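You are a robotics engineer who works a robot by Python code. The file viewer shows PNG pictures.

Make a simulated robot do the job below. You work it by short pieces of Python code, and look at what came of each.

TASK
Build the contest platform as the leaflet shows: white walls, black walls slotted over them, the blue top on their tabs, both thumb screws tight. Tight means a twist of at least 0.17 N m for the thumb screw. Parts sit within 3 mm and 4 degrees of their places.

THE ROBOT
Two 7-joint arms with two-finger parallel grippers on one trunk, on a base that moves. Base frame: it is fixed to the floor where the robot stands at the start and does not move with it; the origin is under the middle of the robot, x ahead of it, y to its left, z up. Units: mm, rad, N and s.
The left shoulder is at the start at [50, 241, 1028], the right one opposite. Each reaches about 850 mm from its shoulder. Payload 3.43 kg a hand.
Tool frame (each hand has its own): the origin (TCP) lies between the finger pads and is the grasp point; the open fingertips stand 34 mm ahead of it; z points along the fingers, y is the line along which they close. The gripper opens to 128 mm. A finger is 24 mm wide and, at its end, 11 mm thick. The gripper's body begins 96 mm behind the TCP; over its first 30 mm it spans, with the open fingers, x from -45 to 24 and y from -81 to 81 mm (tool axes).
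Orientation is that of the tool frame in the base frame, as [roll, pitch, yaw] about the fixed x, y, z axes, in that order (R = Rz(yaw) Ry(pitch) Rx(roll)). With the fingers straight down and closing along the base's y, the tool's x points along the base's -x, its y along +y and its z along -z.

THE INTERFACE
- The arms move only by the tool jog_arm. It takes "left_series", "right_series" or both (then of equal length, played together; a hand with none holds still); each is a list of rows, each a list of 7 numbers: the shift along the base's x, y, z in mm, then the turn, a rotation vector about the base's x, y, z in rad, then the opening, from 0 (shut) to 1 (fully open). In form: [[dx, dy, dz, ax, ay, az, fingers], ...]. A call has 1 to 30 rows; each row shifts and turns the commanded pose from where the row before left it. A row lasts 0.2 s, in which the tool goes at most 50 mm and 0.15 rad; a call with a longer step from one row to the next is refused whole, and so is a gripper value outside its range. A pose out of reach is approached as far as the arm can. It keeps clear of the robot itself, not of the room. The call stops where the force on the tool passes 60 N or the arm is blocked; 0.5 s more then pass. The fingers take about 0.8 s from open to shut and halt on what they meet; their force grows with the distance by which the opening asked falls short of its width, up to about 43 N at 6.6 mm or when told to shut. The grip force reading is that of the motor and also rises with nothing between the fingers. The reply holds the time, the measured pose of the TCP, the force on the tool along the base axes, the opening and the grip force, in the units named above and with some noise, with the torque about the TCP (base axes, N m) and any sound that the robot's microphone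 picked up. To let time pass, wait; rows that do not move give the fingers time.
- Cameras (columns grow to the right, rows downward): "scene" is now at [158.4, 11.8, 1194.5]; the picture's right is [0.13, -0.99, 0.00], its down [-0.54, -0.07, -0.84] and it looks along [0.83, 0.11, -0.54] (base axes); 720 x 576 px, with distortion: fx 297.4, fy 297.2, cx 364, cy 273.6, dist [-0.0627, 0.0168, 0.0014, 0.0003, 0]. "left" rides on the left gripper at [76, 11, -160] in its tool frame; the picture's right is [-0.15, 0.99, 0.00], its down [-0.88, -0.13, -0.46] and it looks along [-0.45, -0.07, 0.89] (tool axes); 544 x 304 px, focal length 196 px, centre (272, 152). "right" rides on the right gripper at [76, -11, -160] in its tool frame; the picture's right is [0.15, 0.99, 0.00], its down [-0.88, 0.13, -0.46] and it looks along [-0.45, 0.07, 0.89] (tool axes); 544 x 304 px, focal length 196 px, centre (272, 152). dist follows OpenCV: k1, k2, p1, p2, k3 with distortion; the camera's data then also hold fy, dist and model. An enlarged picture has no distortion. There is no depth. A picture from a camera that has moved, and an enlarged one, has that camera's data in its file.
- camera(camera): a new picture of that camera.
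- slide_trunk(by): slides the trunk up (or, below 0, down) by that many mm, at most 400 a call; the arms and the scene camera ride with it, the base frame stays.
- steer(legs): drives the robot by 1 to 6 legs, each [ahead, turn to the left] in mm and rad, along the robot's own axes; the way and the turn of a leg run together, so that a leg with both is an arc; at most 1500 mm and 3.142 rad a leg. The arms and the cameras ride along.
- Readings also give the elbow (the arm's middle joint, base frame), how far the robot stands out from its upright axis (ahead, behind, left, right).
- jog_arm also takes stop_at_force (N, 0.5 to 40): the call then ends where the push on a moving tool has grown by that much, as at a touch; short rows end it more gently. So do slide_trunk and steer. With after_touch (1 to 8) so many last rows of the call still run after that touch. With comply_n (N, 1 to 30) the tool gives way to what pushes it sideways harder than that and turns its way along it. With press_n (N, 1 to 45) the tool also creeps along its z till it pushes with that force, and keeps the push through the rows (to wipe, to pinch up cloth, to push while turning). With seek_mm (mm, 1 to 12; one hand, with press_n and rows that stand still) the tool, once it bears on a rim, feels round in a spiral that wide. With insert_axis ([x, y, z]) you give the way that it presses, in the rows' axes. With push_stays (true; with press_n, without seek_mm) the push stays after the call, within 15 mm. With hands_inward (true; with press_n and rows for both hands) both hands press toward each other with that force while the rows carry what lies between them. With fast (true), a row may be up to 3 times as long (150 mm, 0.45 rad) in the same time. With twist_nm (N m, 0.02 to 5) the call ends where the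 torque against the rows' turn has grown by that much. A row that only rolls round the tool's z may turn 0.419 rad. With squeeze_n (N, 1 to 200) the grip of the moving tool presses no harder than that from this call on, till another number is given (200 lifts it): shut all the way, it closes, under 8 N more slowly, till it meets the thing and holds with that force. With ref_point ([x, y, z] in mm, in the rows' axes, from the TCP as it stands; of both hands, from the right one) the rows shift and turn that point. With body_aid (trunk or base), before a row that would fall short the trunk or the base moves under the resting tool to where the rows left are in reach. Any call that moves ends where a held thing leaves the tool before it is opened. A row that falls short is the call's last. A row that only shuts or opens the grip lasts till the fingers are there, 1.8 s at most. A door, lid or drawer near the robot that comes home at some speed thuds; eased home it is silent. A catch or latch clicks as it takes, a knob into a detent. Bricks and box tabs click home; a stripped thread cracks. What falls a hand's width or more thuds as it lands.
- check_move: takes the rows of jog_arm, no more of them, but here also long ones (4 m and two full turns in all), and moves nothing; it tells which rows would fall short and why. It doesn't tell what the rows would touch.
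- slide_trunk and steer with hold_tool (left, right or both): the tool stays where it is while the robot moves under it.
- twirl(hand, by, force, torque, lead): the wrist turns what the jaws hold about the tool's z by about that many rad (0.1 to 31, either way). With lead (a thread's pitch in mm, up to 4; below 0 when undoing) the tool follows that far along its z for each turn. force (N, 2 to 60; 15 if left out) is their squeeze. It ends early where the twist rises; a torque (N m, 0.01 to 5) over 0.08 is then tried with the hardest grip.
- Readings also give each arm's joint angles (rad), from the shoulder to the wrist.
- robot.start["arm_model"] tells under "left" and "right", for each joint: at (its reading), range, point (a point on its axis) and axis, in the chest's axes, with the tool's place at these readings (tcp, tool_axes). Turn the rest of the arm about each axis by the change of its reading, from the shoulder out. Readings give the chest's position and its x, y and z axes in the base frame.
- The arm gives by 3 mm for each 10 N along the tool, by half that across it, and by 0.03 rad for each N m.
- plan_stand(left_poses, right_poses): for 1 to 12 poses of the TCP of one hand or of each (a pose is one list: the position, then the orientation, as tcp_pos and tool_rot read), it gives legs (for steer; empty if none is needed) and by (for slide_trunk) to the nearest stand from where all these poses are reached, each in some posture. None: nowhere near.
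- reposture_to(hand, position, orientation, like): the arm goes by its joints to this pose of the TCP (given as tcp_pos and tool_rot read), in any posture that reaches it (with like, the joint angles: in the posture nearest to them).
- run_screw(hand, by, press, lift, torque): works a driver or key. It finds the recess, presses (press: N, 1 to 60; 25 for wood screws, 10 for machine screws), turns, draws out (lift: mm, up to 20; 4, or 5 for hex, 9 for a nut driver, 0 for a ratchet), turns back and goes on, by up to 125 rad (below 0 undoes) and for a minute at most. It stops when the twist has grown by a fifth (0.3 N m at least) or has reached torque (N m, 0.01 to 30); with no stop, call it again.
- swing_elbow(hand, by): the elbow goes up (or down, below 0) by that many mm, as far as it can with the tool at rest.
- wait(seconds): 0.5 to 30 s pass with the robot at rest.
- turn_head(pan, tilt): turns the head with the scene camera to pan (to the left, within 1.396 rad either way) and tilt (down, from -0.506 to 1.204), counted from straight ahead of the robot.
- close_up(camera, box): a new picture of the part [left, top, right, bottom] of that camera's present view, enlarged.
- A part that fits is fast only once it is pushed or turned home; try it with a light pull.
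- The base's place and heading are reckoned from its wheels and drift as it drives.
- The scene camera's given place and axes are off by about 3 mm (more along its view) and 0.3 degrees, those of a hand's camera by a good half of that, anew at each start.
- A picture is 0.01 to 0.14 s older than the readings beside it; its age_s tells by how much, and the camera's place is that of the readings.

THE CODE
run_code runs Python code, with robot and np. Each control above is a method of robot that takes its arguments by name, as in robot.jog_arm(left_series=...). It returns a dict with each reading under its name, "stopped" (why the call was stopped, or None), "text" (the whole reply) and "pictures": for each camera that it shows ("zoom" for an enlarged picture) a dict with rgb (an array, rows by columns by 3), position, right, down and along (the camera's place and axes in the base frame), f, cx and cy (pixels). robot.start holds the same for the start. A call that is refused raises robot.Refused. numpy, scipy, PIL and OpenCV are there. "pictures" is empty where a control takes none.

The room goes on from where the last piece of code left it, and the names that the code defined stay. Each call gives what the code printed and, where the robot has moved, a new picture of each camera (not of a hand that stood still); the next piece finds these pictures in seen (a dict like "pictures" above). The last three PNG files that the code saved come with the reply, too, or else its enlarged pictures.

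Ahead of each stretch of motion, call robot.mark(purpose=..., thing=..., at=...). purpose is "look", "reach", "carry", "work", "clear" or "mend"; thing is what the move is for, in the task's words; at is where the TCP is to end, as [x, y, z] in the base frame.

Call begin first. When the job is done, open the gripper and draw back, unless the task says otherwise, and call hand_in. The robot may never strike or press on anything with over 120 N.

Request:
begin()

```text
The code runs in /workdir/runs/start0.
time_s: 0.0
left_tcp_pos: [417.4, 143.4, 1038.5]
left_tool_rot: [3.142, 0.0, 3.14]
left_contact_force: [0.9, 0.7, -0.2]
left_ft_torque: [0.01, 0.0, 0.0]
left_gripper_width: 128.2
left_finger_force: 0.0
left_joint angles: [2.002, 0.557, -1.351, 1.611, -1.155, 1.981, -1.957]
left_elbow: [296.2, 387.7, 1142.9]
right_tcp_pos: [344.8, -144.1, 1009.8]
right_tool_rot: [3.141, 0.0, -3.141]
right_contact_force: [-0.7, 0.2, 0.2]
right_ft_torque: [-0.01, -0.02, 0.0]
right_gripper_width: 128.0
right_finger_force: 0.0
right_joint angles: [1.862, 0.628, -1.152, 1.936, -1.1, 2.011, -1.674]
right_elbow: [296.8, -406.3, 1110.7]
trunk travel left (down, up): [-200.0, 202.0]
robot x, y, heading: [-0.9, -0.3, -0.001]
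stands out: [461.0, 280.0, 455.0, 476.0]
chest position: [-0.7, -0.3, 1027.8]
chest axes: [[1.0, 0.0, 0.0], [0.0, 1.0, 0.0], [0.0, 0.0, 1.0]]
head pan, tilt: [0.133, 0.571]
at 0 s; pictures: scene, right, left
```

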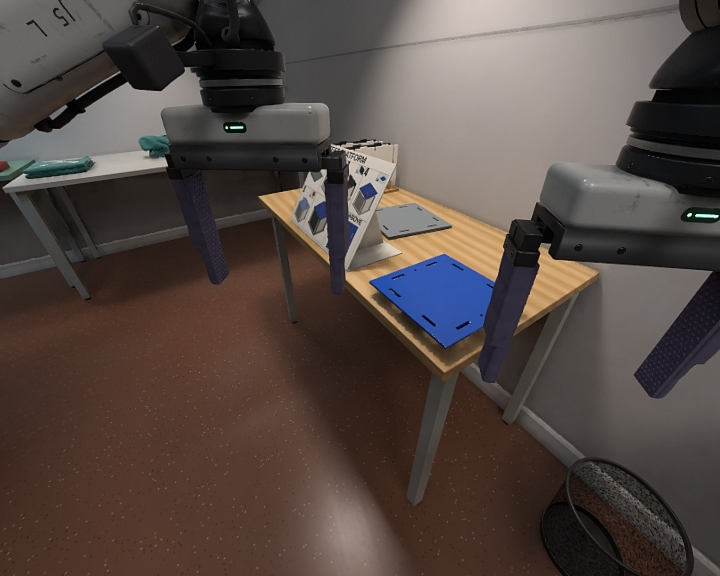

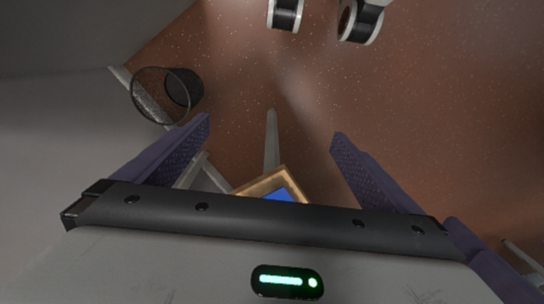

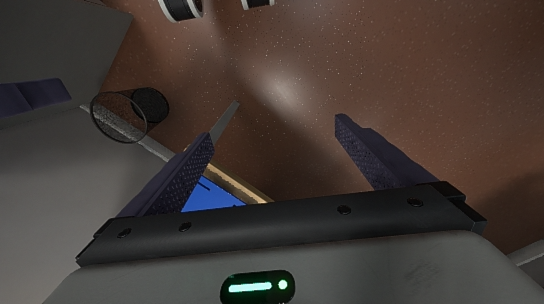

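```python
import json
print(robot.start.keys())
print(robot.start['text'])
for k,v in robot.start['pictures'].items():
    print(k,{a:(b if a!='rgb' else b.shape) for a,b in v.items()})
print(robot.start['arm_model'])
r=robot.close_up(camera='scene',box=[240,120,480,312])
r2=robot.close_up(camera='scene',box=[340,180,610,396])
print(r['text'])
```

```text
dict_keys(['stopped', 'text', 'time_s', 'left_tcp_pos', 'left_tool_rot', 'left_contact_force', 'left_ft_torque', 'left_gripper_width', 'left_finger_force', 'left_joint angles', 'left_elbow', 'right_tcp_pos', 'right_tool_rot', 'right_contact_force', 'right_ft_torque', 'right_gripper_width', 'right_finger_force', 'right_joint angles', 'right_elbow', 'trunk travel left (down, up)', 'robot x, y, heading', 'stands out', 'chest position', 'chest axes', 'head pan, tilt', 'pictures', 'arm_model'])
time_s: 0.0
left_tcp_pos: [417.4, 143.4, 1038.5]
left_tool_rot: [3.142, 0.0, 3.14]
left_contact_force: [0.9, 0.7, -0.2]
left_ft_torque: [0.01, 0.0, 0.0]
left_gripper_width: 128.2
left_finger_force: 0.0
left_joint angles: [2.002, 0.557, -1.351, 1.611, -1.155, 1.981, -1.957]
left_elbow: [296.2, 387.7, 1142.9]
right_tcp_pos: [344.8, -144.1, 1009.8]
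right_tool_rot: [3.141, 0.0, -3.141]
right_contact_force: [-0.7, 0.2, 0.2]
right_ft_torque: [-0.01, -0.02, 0.0]
right_gripper_width: 128.0
right_finger_force: 0.0
right_joint angles: [1.862, 0.628, -1.152, 1.936, -1.1, 2.011, -1.674]
right_elbow: [296.8, -406.3, 1110.7]
trunk travel left (down, up): [-200.0, 202.0]
robot x, y, heading: [-0.9, -0.3, -0.001]
stands out: [461.0, 280.0, 455.0, 476.0]
chest position: [-0.7, -0.3, 1027.8]
chest axes: [[1.0, 0.0, 0.0], [0.0, 1.0, 0.0], [0.0, 0.0, 1.0]]
head pan, tilt: [0.133, 0.571]
scene {'position': array([ 158.4,   11.8, 1194.5]), 'right': array([ 0.1316, -0.9913,  0.    ]), 'down': array([-0.5355, -0.0711, -0.8416]), 'along': array([ 0.8342,  0.1107, -0.5402]), 'f': 297.4, 'cx': 364.0, 'cy': 273.6, 'fy': 297.2, 'dist': array([-0.0627,  0.0168,  0.0014,  0.0003,  0.    ]), 'model': 'radial', 'age_s': 0.122, 'rgb': (576, 720, 3)}
right {'position': array([ 267.4, -155.6, 1171.9]), 'right': array([-1.479e-01,  9.890e-01, -9.000e-04]), 'down': array([0.8802, 0.1321, 0.4558]), 'along': array([ 0.4508,  0.0666, -0.8901]), 'f': 196.3, 'cx': 272.0, 'cy': 152.0, 'age_s': 0.116, 'rgb': (304, 544, 3)}
left {'position': array([ 341.4,  153.9, 1196.7]), 'right': array([ 1.434e-01,  9.896e-01, -8.000e-04]), 'down': array([ 0.8809, -0.1273,  0.4559]), 'along': array([ 0.4511, -0.0662, -0.89  ]), 'f': 196.3, 'cx': 272.0, 'cy': 152.0, 'age_s': 0.131, 'rgb': (304, 544, 3)}
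{'left': {'at': [2.00189, 0.55676, -1.35158, 1.61146, -1.15471, 1.9806, -1.95704], 'range': [[-1.15192, 2.96706], [-0.40143, 2.56563], [-2.56563, 2.56563], [0.03491, 2.51327], [-2.86234, 2.86234], [-2.00713, 2.00713], [-3.00197, 3.00197]], 'point': [[50.0, 176.8, 0.0], [50.0, 241.2, 0.0], [121.7, 290.3, 33.0], [296.7, 388.4, 118.2], [345.6, 316.7, 163.9], [416.2, 143.5, 245.2], [416.2, 143.5, 190.2]], 'axis': [[0.0, -1.0, 0.0], [-0.4178, 0.0, 0.9085], [-0.7713, -0.5285, -0.3547], [0.5122, -0.1846, -0.8388], [-0.3461, 0.8494, -0.3984], [0.926, 0.3775, 0.0005], [-0.0005, -0.0002, 1.0]], 'slides': [False, False, False, False, False, False, False], 'tcp': [416.3, 143.5, 9.2], 'tool_axes': [[-1.0, -0.0008, -0.0005], [-0.0008, 1.0, 0.0002], [0.0005, 0.0002, -1.0]]}, 'right': {'at': [1.86192, 0.62745, -1.15139, 1.93592, -1.09921, 2.00992, -1.67447], 'range': [[-1.15192, 2.96706], [-0.40143, 2.56563], [-2.56563, 2.56563], [0.03491, 2.51327], [-2.86234, 2.86234], [-2.00713, 2.00713], [-3.00197, 3.00197]], 'point': [[50.0, -176.7, 0.0], [50.0, -241.1, 0.0], [122.1, -295.7, 21.6], [298.3, -408.4, 82.9], [324.6, -327.6, 132.0], [343.8, -144.0, 218.7], [343.8, -144.0, 163.7]], 'axis': [[0.0, -1.0, 0.0], [0.287, 0.0, -0.9579], [0.7755, -0.5871, 0.2324], [-0.4912, -0.3297, 0.8063], [0.0937, 0.9002, 0.4252], [-0.9946, 0.1035, 0.0], [0.0, 0.0, -1.0]], 'slides': [False, False, False, False, False, False, False], 'tcp': [343.8, -144.0, -17.3], 'tool_axes': [[-1.0, 0.0001, 0.0], [0.0001, 1.0, 0.0], [0.0, 0.0, -1.0]]}}
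2.92 times; it has an f, cx and cy of its own
at 0 s; pictures: 002_zoom.png, 003_zoom.png
```

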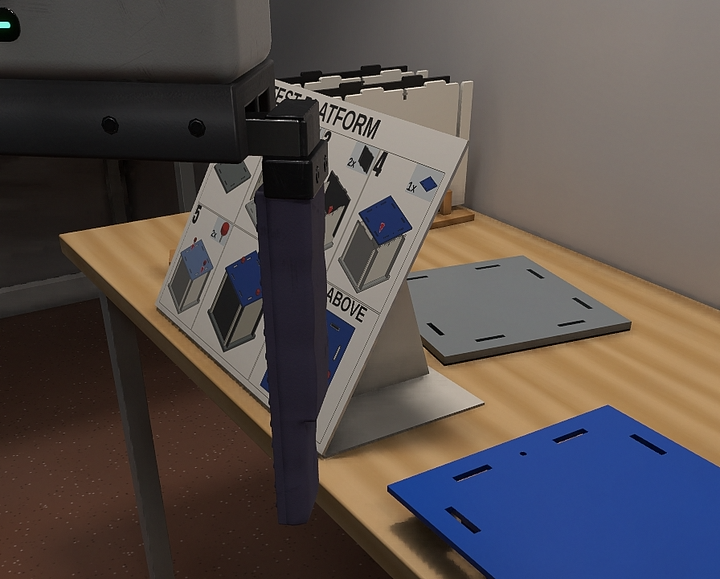

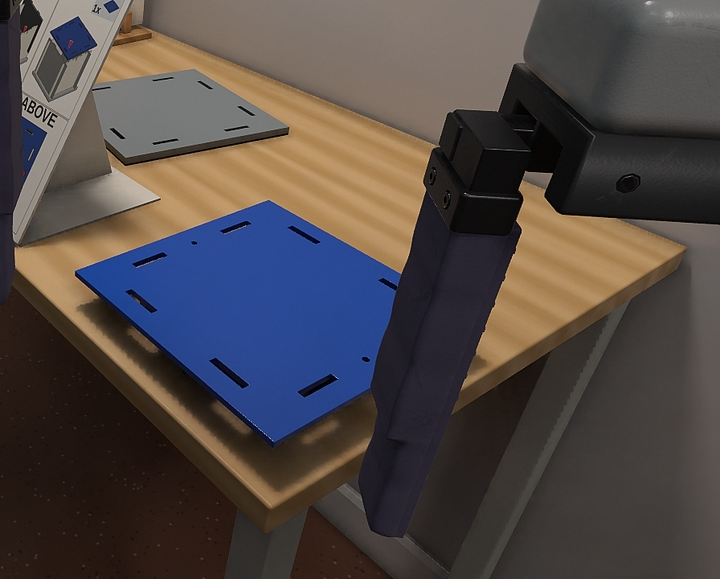

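```python
import cv2
from PIL import Image
from scipy.spatial.transform import Rotation as Rot
np.set_printoptions(precision=3,suppress=True,linewidth=160)
def ray(p,u,v):
    fx=p['f']; fy=p.get('fy',fx) or fx
    if p.get('dist') is not None:
        K=np.array([[fx,0,p['cx']],[0,fy,p['cy']],[0,0,1.]])
        x,y=cv2.undistortPointsIter(np.array([[[u,v]]],float),K,np.array(p['dist'],float),None,None,(3,100,1e-9))[0,0]
    else:
        x=(u-p['cx'])/fx; y=(v-p['cy'])/fy
    d=np.array(p['right'])*x+np.array(p['down'])*y+np.array(p['along'])
    return np.array(p['position'],float),d/np.linalg.norm(d)
def onz(p,u,v,z):
    o,d=ray(p,u,v); return o+d*(z-o[2])/d[2]
def proj(p,P):
    P=np.atleast_2d(np.array(P,float))-np.array(p['position'])
    X=P@np.array(p['right']);Y=P@np.array(p['down']);Z=P@np.array(p['along'])
    x=X/Z;y=Y/Z
    fx=p['f']; fy=p.get('fy',fx) or fx
    if p.get('dist') is not None:
        k1,k2,p1,p2,k3=p['dist']; r2=x*x+y*y; s=1+k1*r2+k2*r2**2+k3*r2**3
        x,y=x*s+2*p1*x*y+p2*(r2+2*x*x), y*s+p1*(r2+2*y*y)+2*p2*x*y
    return np.squeeze(np.stack([fx*x+p['cx'],fy*y+p['cy']],1))
def tri(obs):
    A=np.zeros((3,3));b=np.zeros(3)
    R=[ray(*o) for o in obs]
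    for o,d in R:
        M=np.eye(3)-np.outer(d,d);A+=M;b+=M@o
    X=np.linalg.solve(A,b)
    return X,[float(np.linalg.norm(np.cross(X-o,d))) for o,d in R]
S0=robot.start['pictures']['scene']
Z0a=r['pictures']['zoom']; Z0b=r2['pictures']['zoom']
print({a:(b if a!='rgb' else b.shape) for a,b in Z0a.items()})
for n,uv in dict(nearleg=(414,504),rightleg=(508,424),farleg=(294,323),otherTleg=(87,299),basket=(590,545)).items():
    print(n,onz(S0,*uv,0))
for z in (700,750,800,850):
    print(z,[onz(S0,*uv,z)[:2] for uv in [(444,373),(599,272),(258,196)]])
im=Image.fromarray(S0['rgb']).resize((1440,1152),Image.LANCZOS); im.save('a.png')
```

```text
{'position': array([ 158.4,   11.8, 1194.5]), 'right': array([ 0.132, -0.991,  0.   ]), 'down': array([-0.535, -0.071, -0.842]), 'along': array([ 0.834,  0.111, -0.54 ]), 'f': 868.7, 'cx': 372.4, 'cy': 463.6, 'age_s': 0.122, 'rgb': (579, 720, 3)}
nearleg [ 580.329 -104.519    0.   ]
rightleg [ 918.625 -500.411    0.   ]
farleg [1410.862  596.728    0.   ]
otherTleg [1439.038 2095.36     0.   ]
basket [ 533.611 -654.607    0.   ]
700 [array([571.827, -97.75 ]), array([1032.656, -635.079]), array([1605.139,  771.436])]
750 [array([530.025, -86.674]), array([ 944.258, -569.672]), array([1458.856,  694.627])]
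800 [array([488.222, -75.597]), array([ 855.86 , -504.264]), array([1312.573,  617.819])]
850 [array([446.42, -64.52]), array([ 767.462, -438.857]), array([1166.29,  541.01])]
at 0 s; pictures: a.png
```

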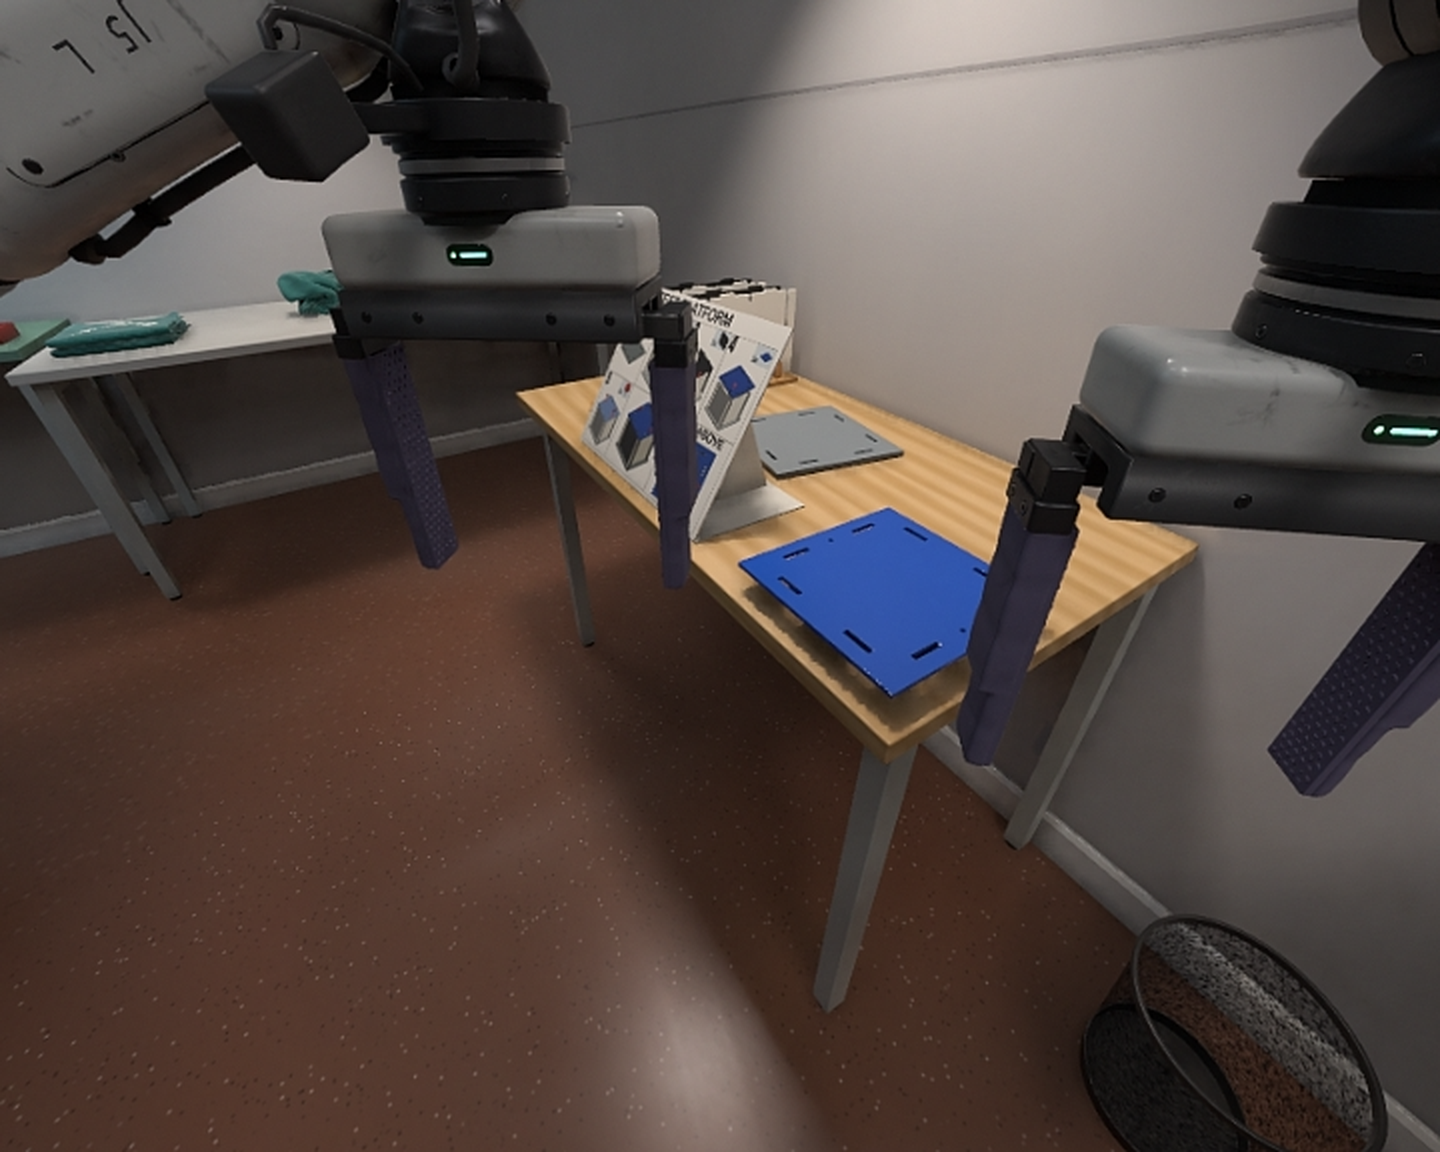

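```python
ZT=750
c0=onz(S0,444,373,ZT); c1=onz(S0,599,272,ZT); c2=onz(Z0a,59,235,ZT)
print(c0,c1,c2, onz(Z0b,268,510,ZT), onz(Z0b,686,247,ZT))
L=(c2-c0); print(np.linalg.norm(L), np.degrees(np.arctan2(L[1],L[0]))); L/=np.linalg.norm(L); N=np.array([L[1],-L[0],0])
def T(P): return np.array([(P-c0)@N,(P-c0)@L,P[2]])
print('c1',T(c1))
for n,uv in dict(lbr=(323,456),lbl=(156,309),foot=(484,404)).items(): print(n,T(onz(Z0a,*uv,ZT)))
for n,uv in dict(g1=(444,357),g2=(632,321),g3=(523,256)).items(): print(n,T(onz(Z0a,*uv,ZT+10)))
for n,uv in dict(b1=(75,272),b2=(269,200),b3=(274,443)).items(): print(n,T(onz(Z0b,*uv,ZT+30)))
print('rack',T(onz(Z0a,474,221,ZT)))
# leaflet top right: same L coordinate as bottom right
def onplane(p,u,v,P0,n):
    o,d=ray(p,u,v); return o+d*((P0-o)@n)/(d@n)
pb=onz(Z0a,323,456,ZT)
print('leaf top',T(onplane(Z0a,467,140,pb,L)))
pr=onz(Z0a,466,212,ZT+10)
print('wall top',T(onplane(Z0a,472,82,pr,L)))
R0=robot.start['pictures']['right']
for uv in [(284,32),(360,44)]: print('wheel',onz(R0,*uv,60))
```

```text
[530.025 -86.674 750.   ] [ 944.258 -569.672  750.   ] [1452.079  691.022  750.   ] [529.034 -85.858 750.   ] [ 943.743 -570.217  750.   ]
1206.2318362237882 40.14554877718201
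c1 [636.277   5.239 750.   ]
lbr [ 25.357 399.777 750.   ]
lbl [ 21.087 831.626 750.   ]
foot [220.803 397.703 750.   ]
g1 [240.39  495.928 760.   ]
g2 [498.658 452.517 760.   ]
g3 [542.157 707.755 760.   ]
b1 [ 23.907 286.091 780.   ]
b2 [287.278 288.758 780.   ]
b3 [ 24.132  24.863 780.   ]
rack [607.144 905.603 750.   ]
leaf top [ 179.429  399.777 1022.988]
wall top [602.801 926.826 963.59 ]
wheel [ 175.772 -111.549   60.   ]
wheel [170.198 270.429  60.   ]
at 0 s; pictures: none, as the robot has not moved
```

```python
def zoom(cam,box):
    return robot.close_up(camera=cam,box=[float(b) for b in box])['pictures']['zoom']
Z0g=zoom('scene',[350,170,470,266])
Z0r=zoom('scene',[310,120,430,216])
Z0bl=zoom('scene',[365,245,505,357])
```

```text
at 0 s; pictures: 004_zoom.png, 005_zoom.png, 006_zoom.png
```

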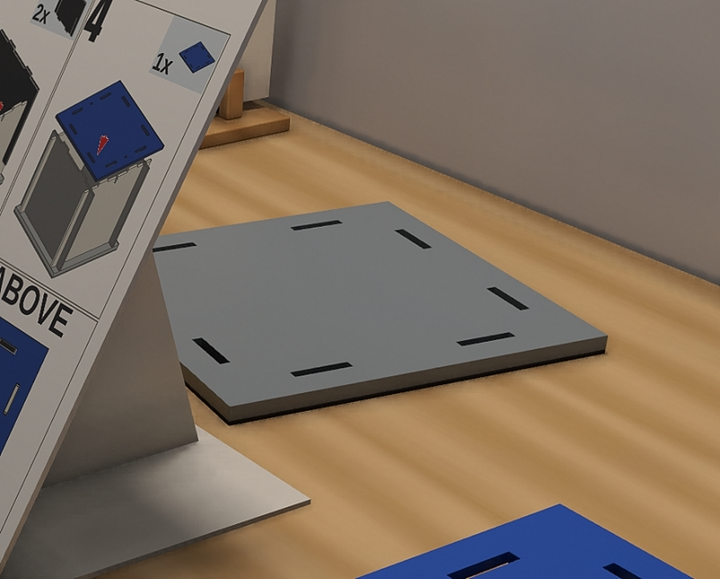

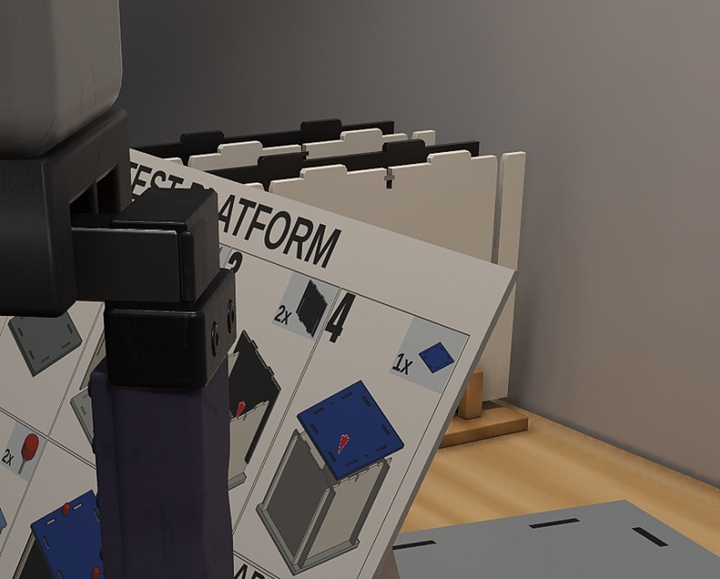

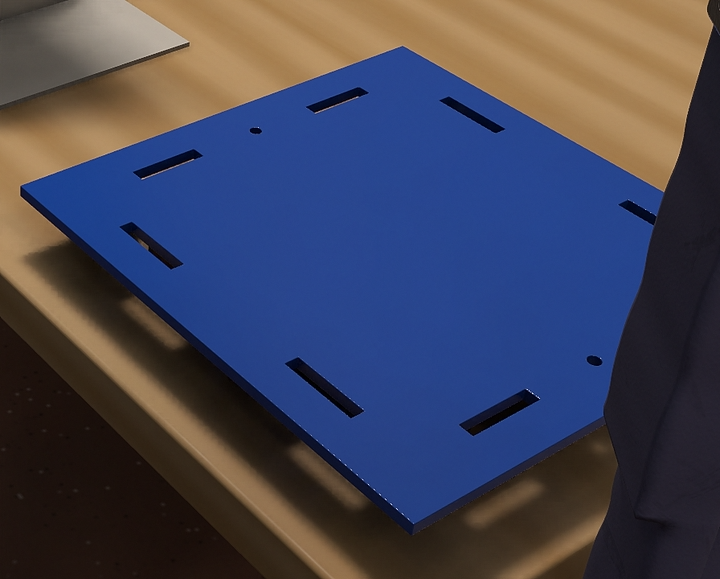

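```python
def W(n,l,z=0): 
    P=c0+N*n+L*l; P=P.copy(); P[2]=z; return P
tgt=W(-560,640)
a1=np.arctan2(tgt[1],tgt[0]); d=np.hypot(*tgt[:2]); hN=np.arctan2(N[1],N[0])
print(tgt,a1,d,hN)
robot.mark(purpose='reach',thing='white wall',at=[float(x) for x in W(-143,783,1230)])
o=robot.slide_trunk(by=190)
o=robot.steer(legs=[[0,float(a1)],[float(d),0],[0,float(hN-a1)]])
print(o['text'])
```

```text
[658.197 754.024   0.   ] 0.8531497172904138 1000.8871255257825 -0.8701243206130872
time_s: 14.2
left_tcp_pos: [1042.4, 531.8, 1226.9]
left_tool_rot: [3.141, 0.0, 2.306]
left_contact_force: [-0.5, -0.9, 0.3]
left_ft_torque: [0.01, 0.01, -0.02]
left_gripper_width: 128.2
left_finger_force: 0.1
left_joint angles: [1.998, 0.557, -1.347, 1.613, -1.157, 1.983, -1.957]
left_elbow: [1144.1, 783.8, 1337.1]
right_tcp_pos: [779.7, 393.8, 1199.9]
right_tool_rot: [3.141, 0.0, 2.306]
right_contact_force: [-0.1, -0.3, 0.5]
right_ft_torque: [-0.01, 0.0, 0.0]
right_gripper_width: 128.0
right_finger_force: 0.1
right_joint angles: [1.859, 0.627, -1.148, 1.937, -1.1, 2.011, -1.672]
right_elbow: [556.9, 251.2, 1302.2]
trunk travel left (down, up): [-389.0, 12.0]
robot x, y, heading: [655.8, 745.7, -0.835]
stands out: [461.0, 280.0, 456.0, 476.0]
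chest position: [657.3, 745.0, 1218.5]
chest axes: [[0.6704, -0.742, 0.0], [0.742, 0.6704, -0.0003], [0.0002, 0.0002, 1.0]]
head pan, tilt: [0.133, 0.571]
at 14 s; pictures: scene, right, left
```

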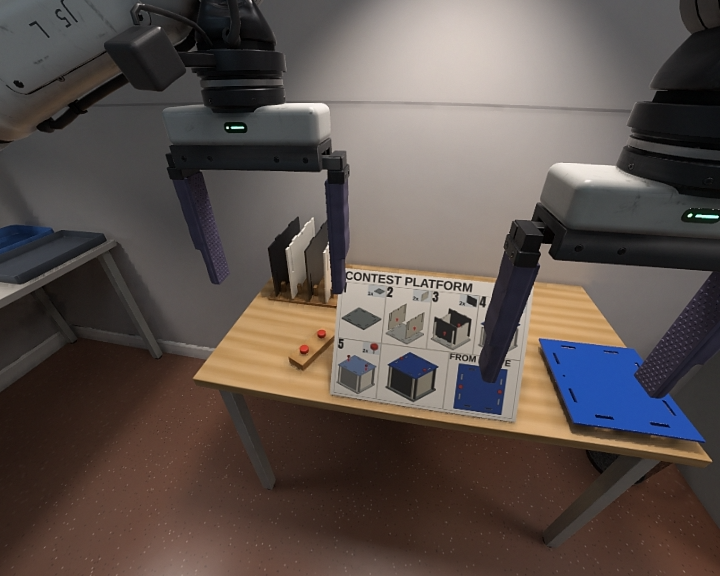

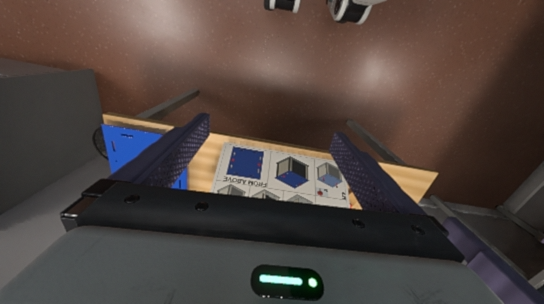

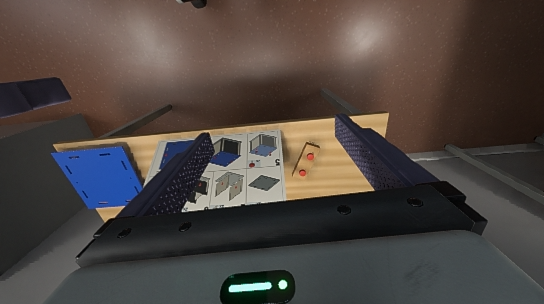

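```python
S1=seen['scene']; S1l=seen['left']; S1r=seen['right']
Z1a=zoom('scene',[330,262,450,358])
Z1b=zoom('scene',[410,270,530,366])
Z1c=zoom('scene',[325,325,445,421])
```

```text
at 14 s; pictures: 010_zoom.png, 011_zoom.png, 012_zoom.png
```

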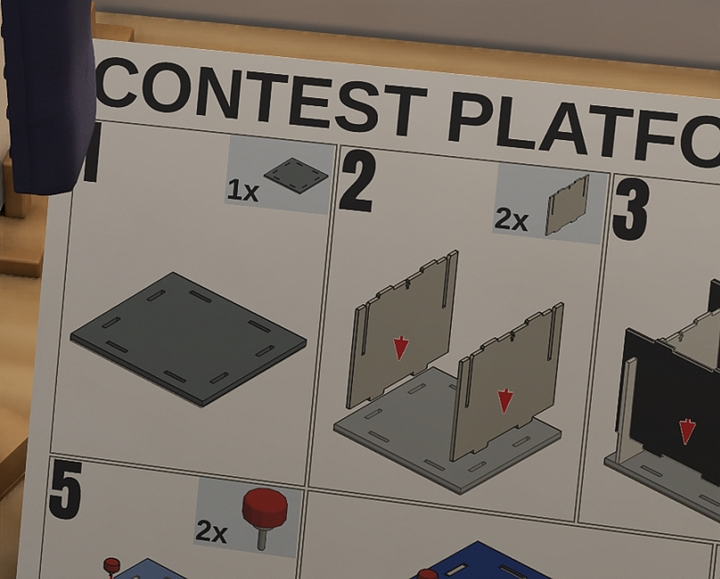

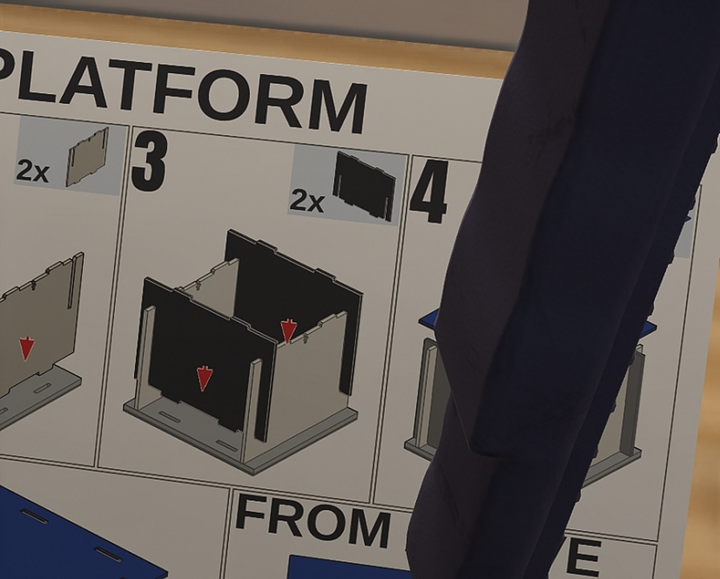

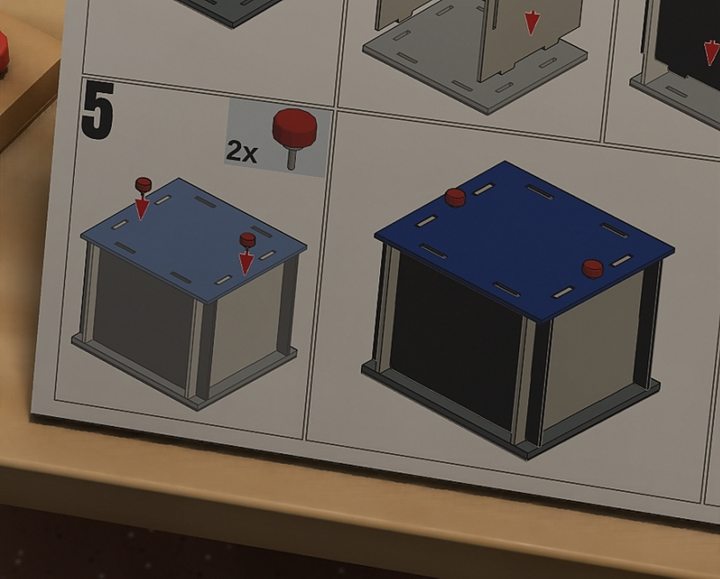

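```python
Z1d=zoom('scene',[420,335,540,431])
Z1e=zoom('scene',[250,212,370,308])
Z1f=zoom('scene',[255,300,375,396])
```

```text
at 14 s; pictures: 013_zoom.png, 014_zoom.png, 015_zoom.png
```

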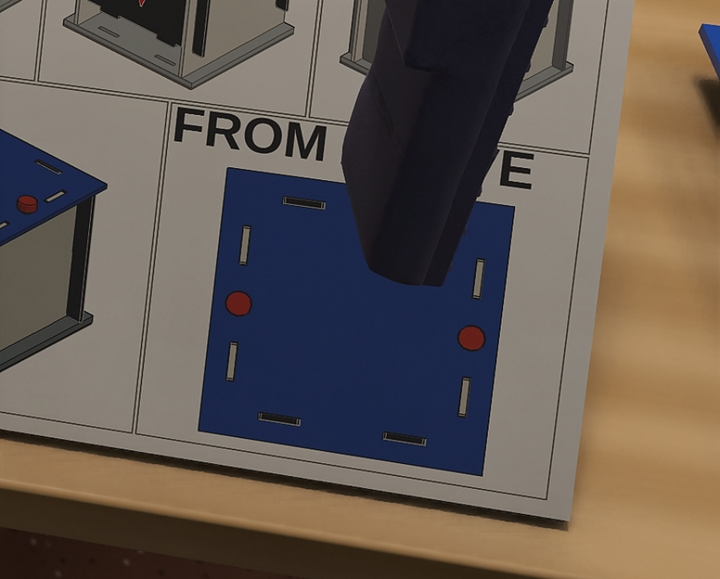

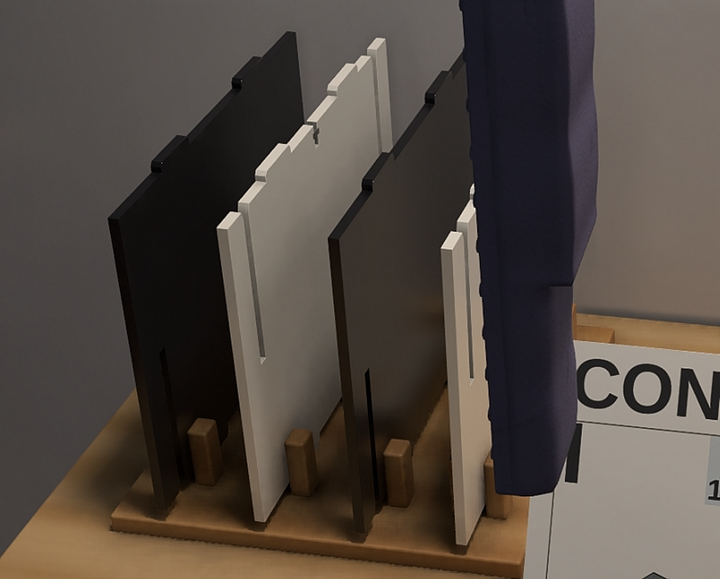

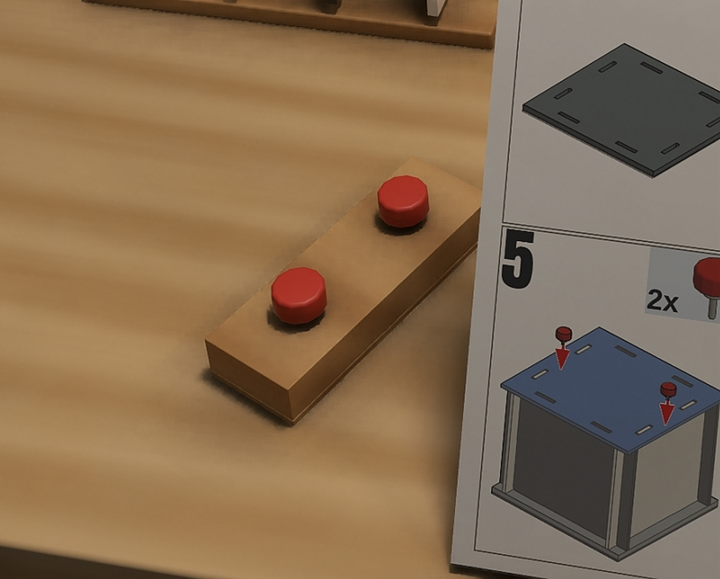

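```python
def rect(p,O,ex,ey,w,h,s=3):
    # image with columns along ex, rows along ey, origin O at top-left
    gx,gy=np.meshgrid((np.arange(int(w*s))+.5)/s,(np.arange(int(h*s))+.5)/s)
    P=O+gx[...,None]*ex+gy[...,None]*ey
    uv=proj(p,P.reshape(-1,3)).reshape(gx.shape+(2,)).astype(np.float32)-PIXOFF
    return cv2.remap(p['rgb'],uv[...,0],uv[...,1],cv2.INTER_CUBIC)
PIXOFF=0.5
# table height by triangulation
for n,a,b in [('leafBR',(Z0a,323,456),(Z1d,568,522)),('leafBL',(Z0a,156,309),(Z1c,31,414)),('tableFL',(Z0a,59,235),(S1,193,378))]:
    X,e=tri([a,b]); print(n,T(X),e)
a=rect(Z0bl,W(310,310,780),-L,-N,310,310,3)
b=rect(Z0g,W(570,780,762),-L,-N,360,360,3)
Image.fromarray(a).save('a.png');Image.fromarray(b).save('b.png')
```

```text
leafBR [ 14.724 380.948 763.299] [0.3611951567754765, 0.3611951567756678]
leafBL [ 14.604 802.375 764.167] [3.3789936493046557, 3.3789936493045922]
tableFL [  -7.94  1150.968  769.796] [4.974706642446723, 4.974706642446841]
at 14 s; pictures: a.png, b.png
```

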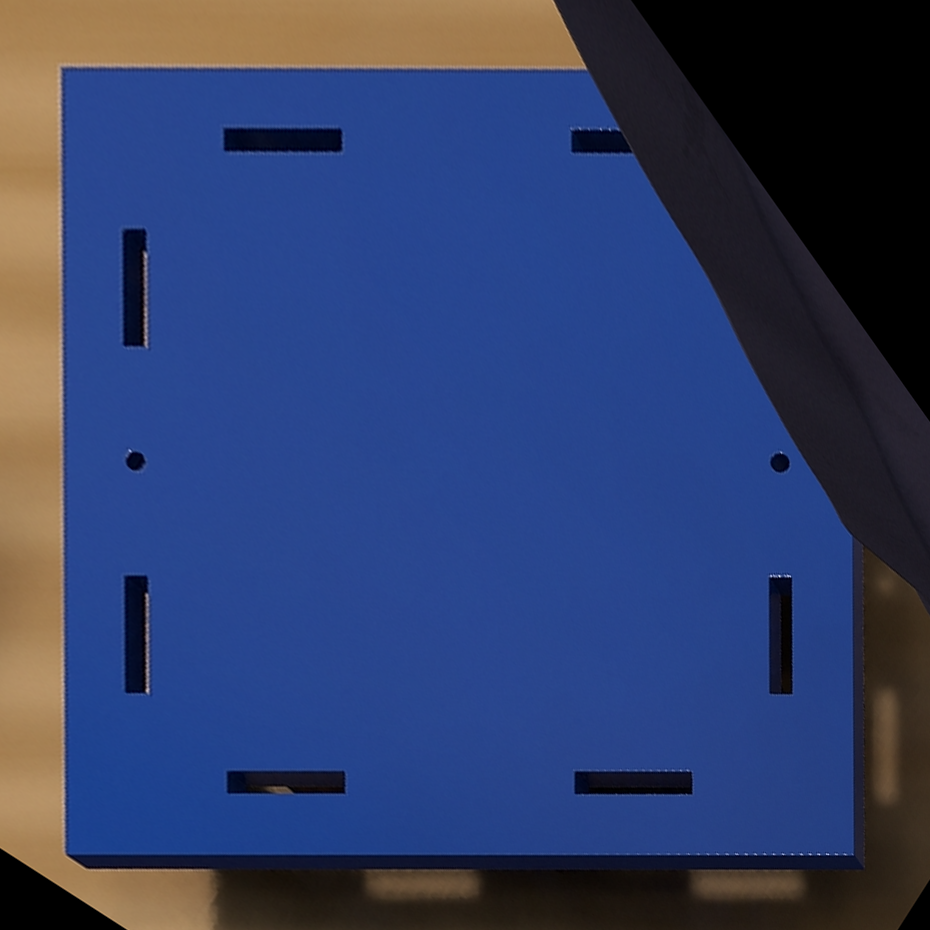

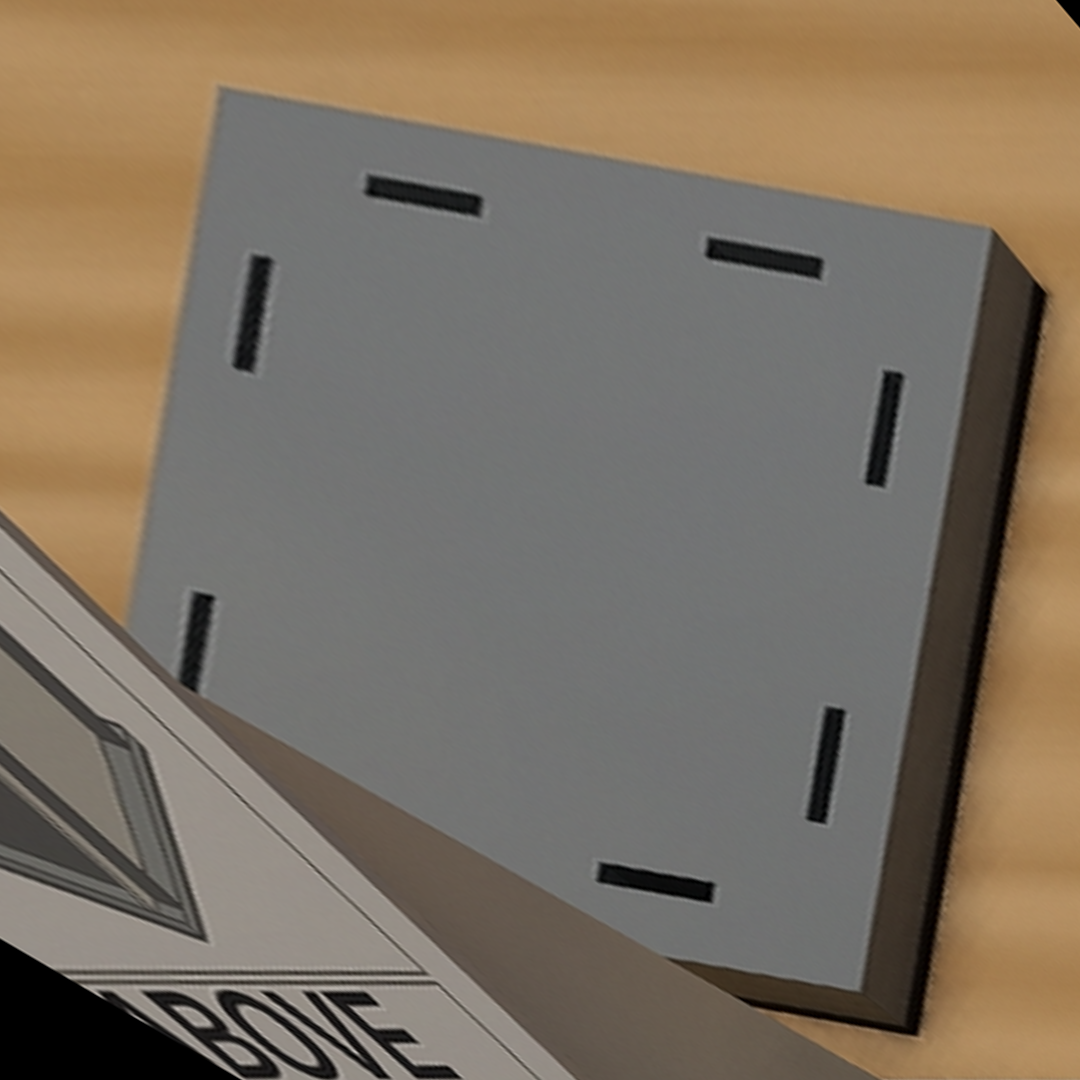

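```python
Z1g=zoom('scene',[530,320,710,464])
robot.mark(purpose='look',thing='table edge and base plate',at=[float(x) for x in o['left_tcp_pos']])
o=robot.turn_head(pan=0.0,tilt=1.1)
print(o['text'])
```

```text
time_s: 15.6
left_tcp_pos: [1042.1, 531.4, 1226.9]
left_tool_rot: [3.141, 0.0, 2.306]
left_contact_force: [0.5, 0.3, -0.1]
left_ft_torque: [0.02, -0.01, -0.04]
left_gripper_width: 128.2
left_finger_force: 0.1
left_joint angles: [1.998, 0.557, -1.347, 1.613, -1.157, 1.983, -1.957]
left_elbow: [1144.1, 783.8, 1337.1]
right_tcp_pos: [779.4, 393.5, 1199.9]
right_tool_rot: [3.141, 0.0, 2.306]
right_contact_force: [-0.5, 0.5, -0.6]
right_ft_torque: [0.01, 0.01, -0.04]
right_gripper_width: 128.0
right_finger_force: 0.0
right_joint angles: [1.859, 0.627, -1.148, 1.937, -1.1, 2.011, -1.672]
right_elbow: [556.9, 251.2, 1302.2]
trunk travel left (down, up): [-389.0, 12.0]
robot x, y, heading: [655.7, 745.7, -0.835]
stands out: [461.0, 280.0, 455.0, 476.0]
chest position: [657.1, 744.8, 1218.5]
chest axes: [[0.6701, -0.7422, 0.0], [0.7422, 0.6701, 0.0], [0.0, 0.0, 1.0]]
head pan, tilt: [0.0, 1.098]
at 16 s; pictures: scene, 016_zoom.png
```

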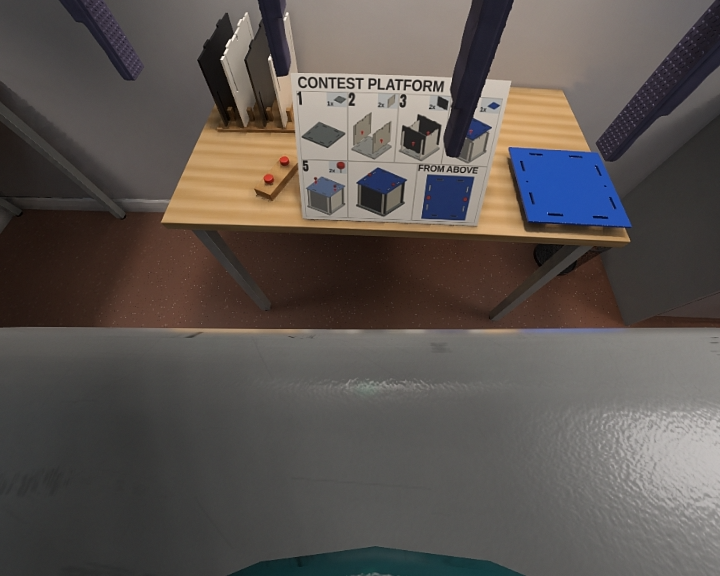

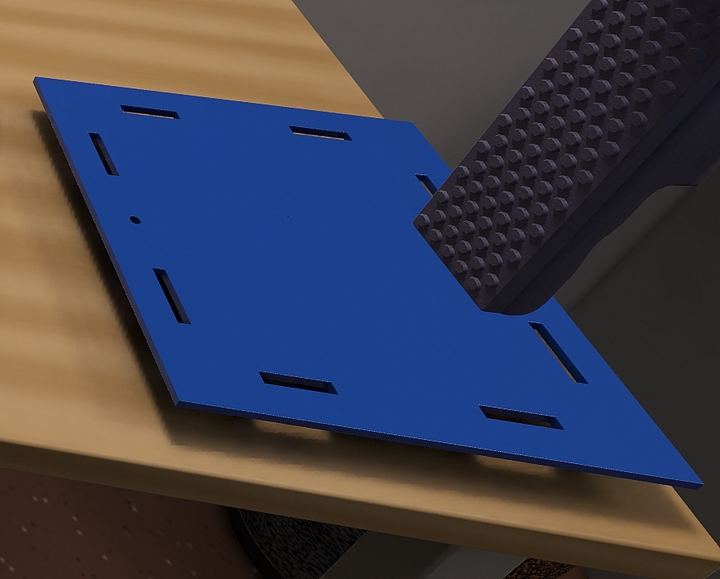

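```python
S2=seen['scene']
print(S2['position'], T(S2['position']), T(np.array([655.7,745.7,0])))
for n,a,b in [('blueFL',(Z0bl,21,186),(Z1g,179,402)),('blueBL',(Z0bl,402,46),(Z1g,35,76)),('blueFR',(Z0bl,414,523),(Z1g,704,484)),('hole',(Z0bl,255.5,130.5),(Z1g,135,220))]:
    X,e=tri([a,b]); print(n,T(X),e)
ZT=764
for n,uv in dict(FL=(162,222),FR=(630,239),BR=(562,90)).items(): print(n,T(onz(S2,*uv,ZT)))
Z2a=zoom('scene',[175,0,345,136])
Z2b=zoom('scene',[220,130,340,226])
Z2c=zoom('right',[220,0,420,112])
```

```text
[ 746.2  646.6 1343.2] [-421.146  638.011 1343.2  ] [-555.247  632.725    0.   ]
blueFL [ 11.831 269.405 794.273] [1.376521498860715, 1.3765214988607992]
blueBL [260.77  267.557 797.605] [0.42545641755207025, 0.42545641755218666]
blueFR [ 11.157  16.891 793.681] [2.366745199835648, 2.3667451998356785]
hole [136.441 245.351 796.214] [1.0138824203020627, 1.0138824203017895]
FL [   1.957 1153.79   764.   ]
FR [ -7.551   3.878 764.   ]
BR [604.586  -4.522 764.   ]
at 16 s; pictures: 019_zoom.png, 020_zoom.png, 021_zoom.png
```

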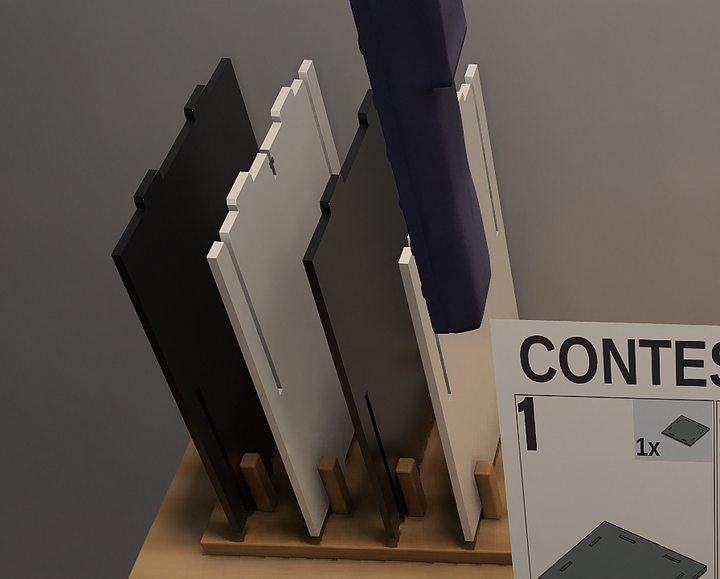

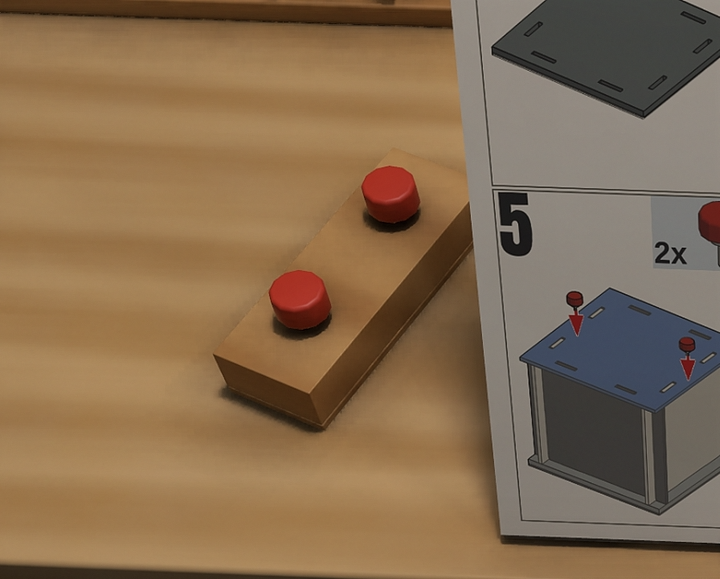

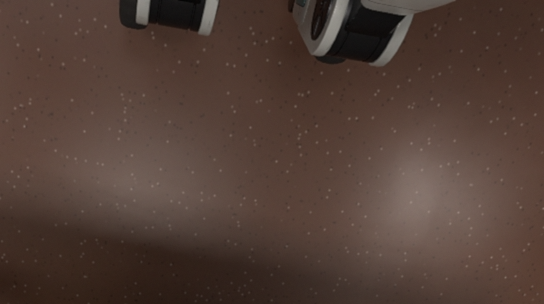

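```python
for n,b,t,bk in [('B2',(241,533),(116,256),(226,59)),('W2',(315,535),(212,259),(306,61)),('B1',(393,538),(308,262),None),('W1',(470,540),(404,264),(472,65))]:
    pb=onz(Z2a,*b,ZT+18); pt=onplane(Z2a,*t,pb,N); print(n,T(pb),T(pt), T(onz(Z2a,*bk,pt[2])) if bk else '')
for uv in [(298,291),(389,187)]: print('screw',T(onz(Z2b,*uv,ZT+45)))
for n,uv in dict(g1=(231,406),g2=(607,336),g3=(387,202)).items(): print(n,T(onz(Z0g,*uv,ZT+12)))
pb=onz(S2,477,224,ZT); print('leaf',T(pb),T(onplane(S2,511,80,pb,L)), T(onz(S2,302,219,ZT)))
AM=robot.start['arm_model']
def fk(hand,q,allp=False):
    m=AM[hand]; R=np.eye(3); t=np.zeros(3); pts=[];axs=[]
    for i in range(7):
        p=np.array(m['point'][i]);a=np.array(m['axis'][i]);a=a/np.linalg.norm(a)
        pts.append(R@p+t);axs.append(R@a)
        Ri=cv2.Rodrigues(a*(q[i]-m['at'][i]))[0]
        t=t+R@(p-Ri@p);R=R@Ri
    P=R@np.array(m['tcp'])+t; RR=R@np.array(m['tool_axes']).T
    return (P,RR,np.array(pts),np.array(axs)) if allp else (P,RR)
def chest(o): return np.array(o['chest position']),np.array(o['chest axes']).T
cp,cR=chest(o)
for h in ('left','right'):
    P,R=fk(h,o[h+'_joint angles']); print(cp+cR@P,o[h+'_tcp_pos'])
from scipy.optimize import least_squares
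def ik(hand,P,R,q0,w=0.02):
    rg=np.array(AM[hand]['range']); q0=np.clip(q0,rg[:,0]+1e-3,rg[:,1]-1e-3)
    def f(q):
        p,r=fk(hand,q); return np.r_[(p-P)/100,cv2.Rodrigues(r@R.T)[0].ravel()*2,w*(q-q0)]
    s=least_squares(f,q0,bounds=(rg[:,0],rg[:,1]))
    e=f(s.x); return s.x,np.linalg.norm(e[:3])*100,np.linalg.norm(e[3:6])/2,np.min(np.minimum(s.x-rg[:,0],rg[:,1]-s.x))
```

```text
B2 [ 339.751 1068.773  782.   ] [ 339.751 1066.442  966.655] [ 594.823 1065.03   966.655]
W2 [ 339.382 1012.739  782.   ] [ 339.382 1007.889  966.191] [ 595.006 1008.191  966.191]
B1 [337.987 953.633 782.   ] [337.987 949.028 966.238] 
W1 [337.698 895.668 782.   ] [337.698 890.644 966.279] [592.787 889.759 966.279]
screw [109.355 891.162 809.   ]
screw [171.667 862.603 809.   ]
g1 [222.521 470.413 776.   ]
g2 [466.534 427.056 776.   ]
g3 [511.653 675.931 776.   ]
leaf [ 19.004 379.449 764.   ] [ 161.668  379.449 1028.044] [ 18.566 803.639 764.   ]
[1042.58   532.212 1227.358] [1042.1, 531.4, 1226.9]
[ 780.564  393.354 1201.046] [779.4, 393.5, 1199.9]
at 16 s; pictures: none, as the robot has not moved
```

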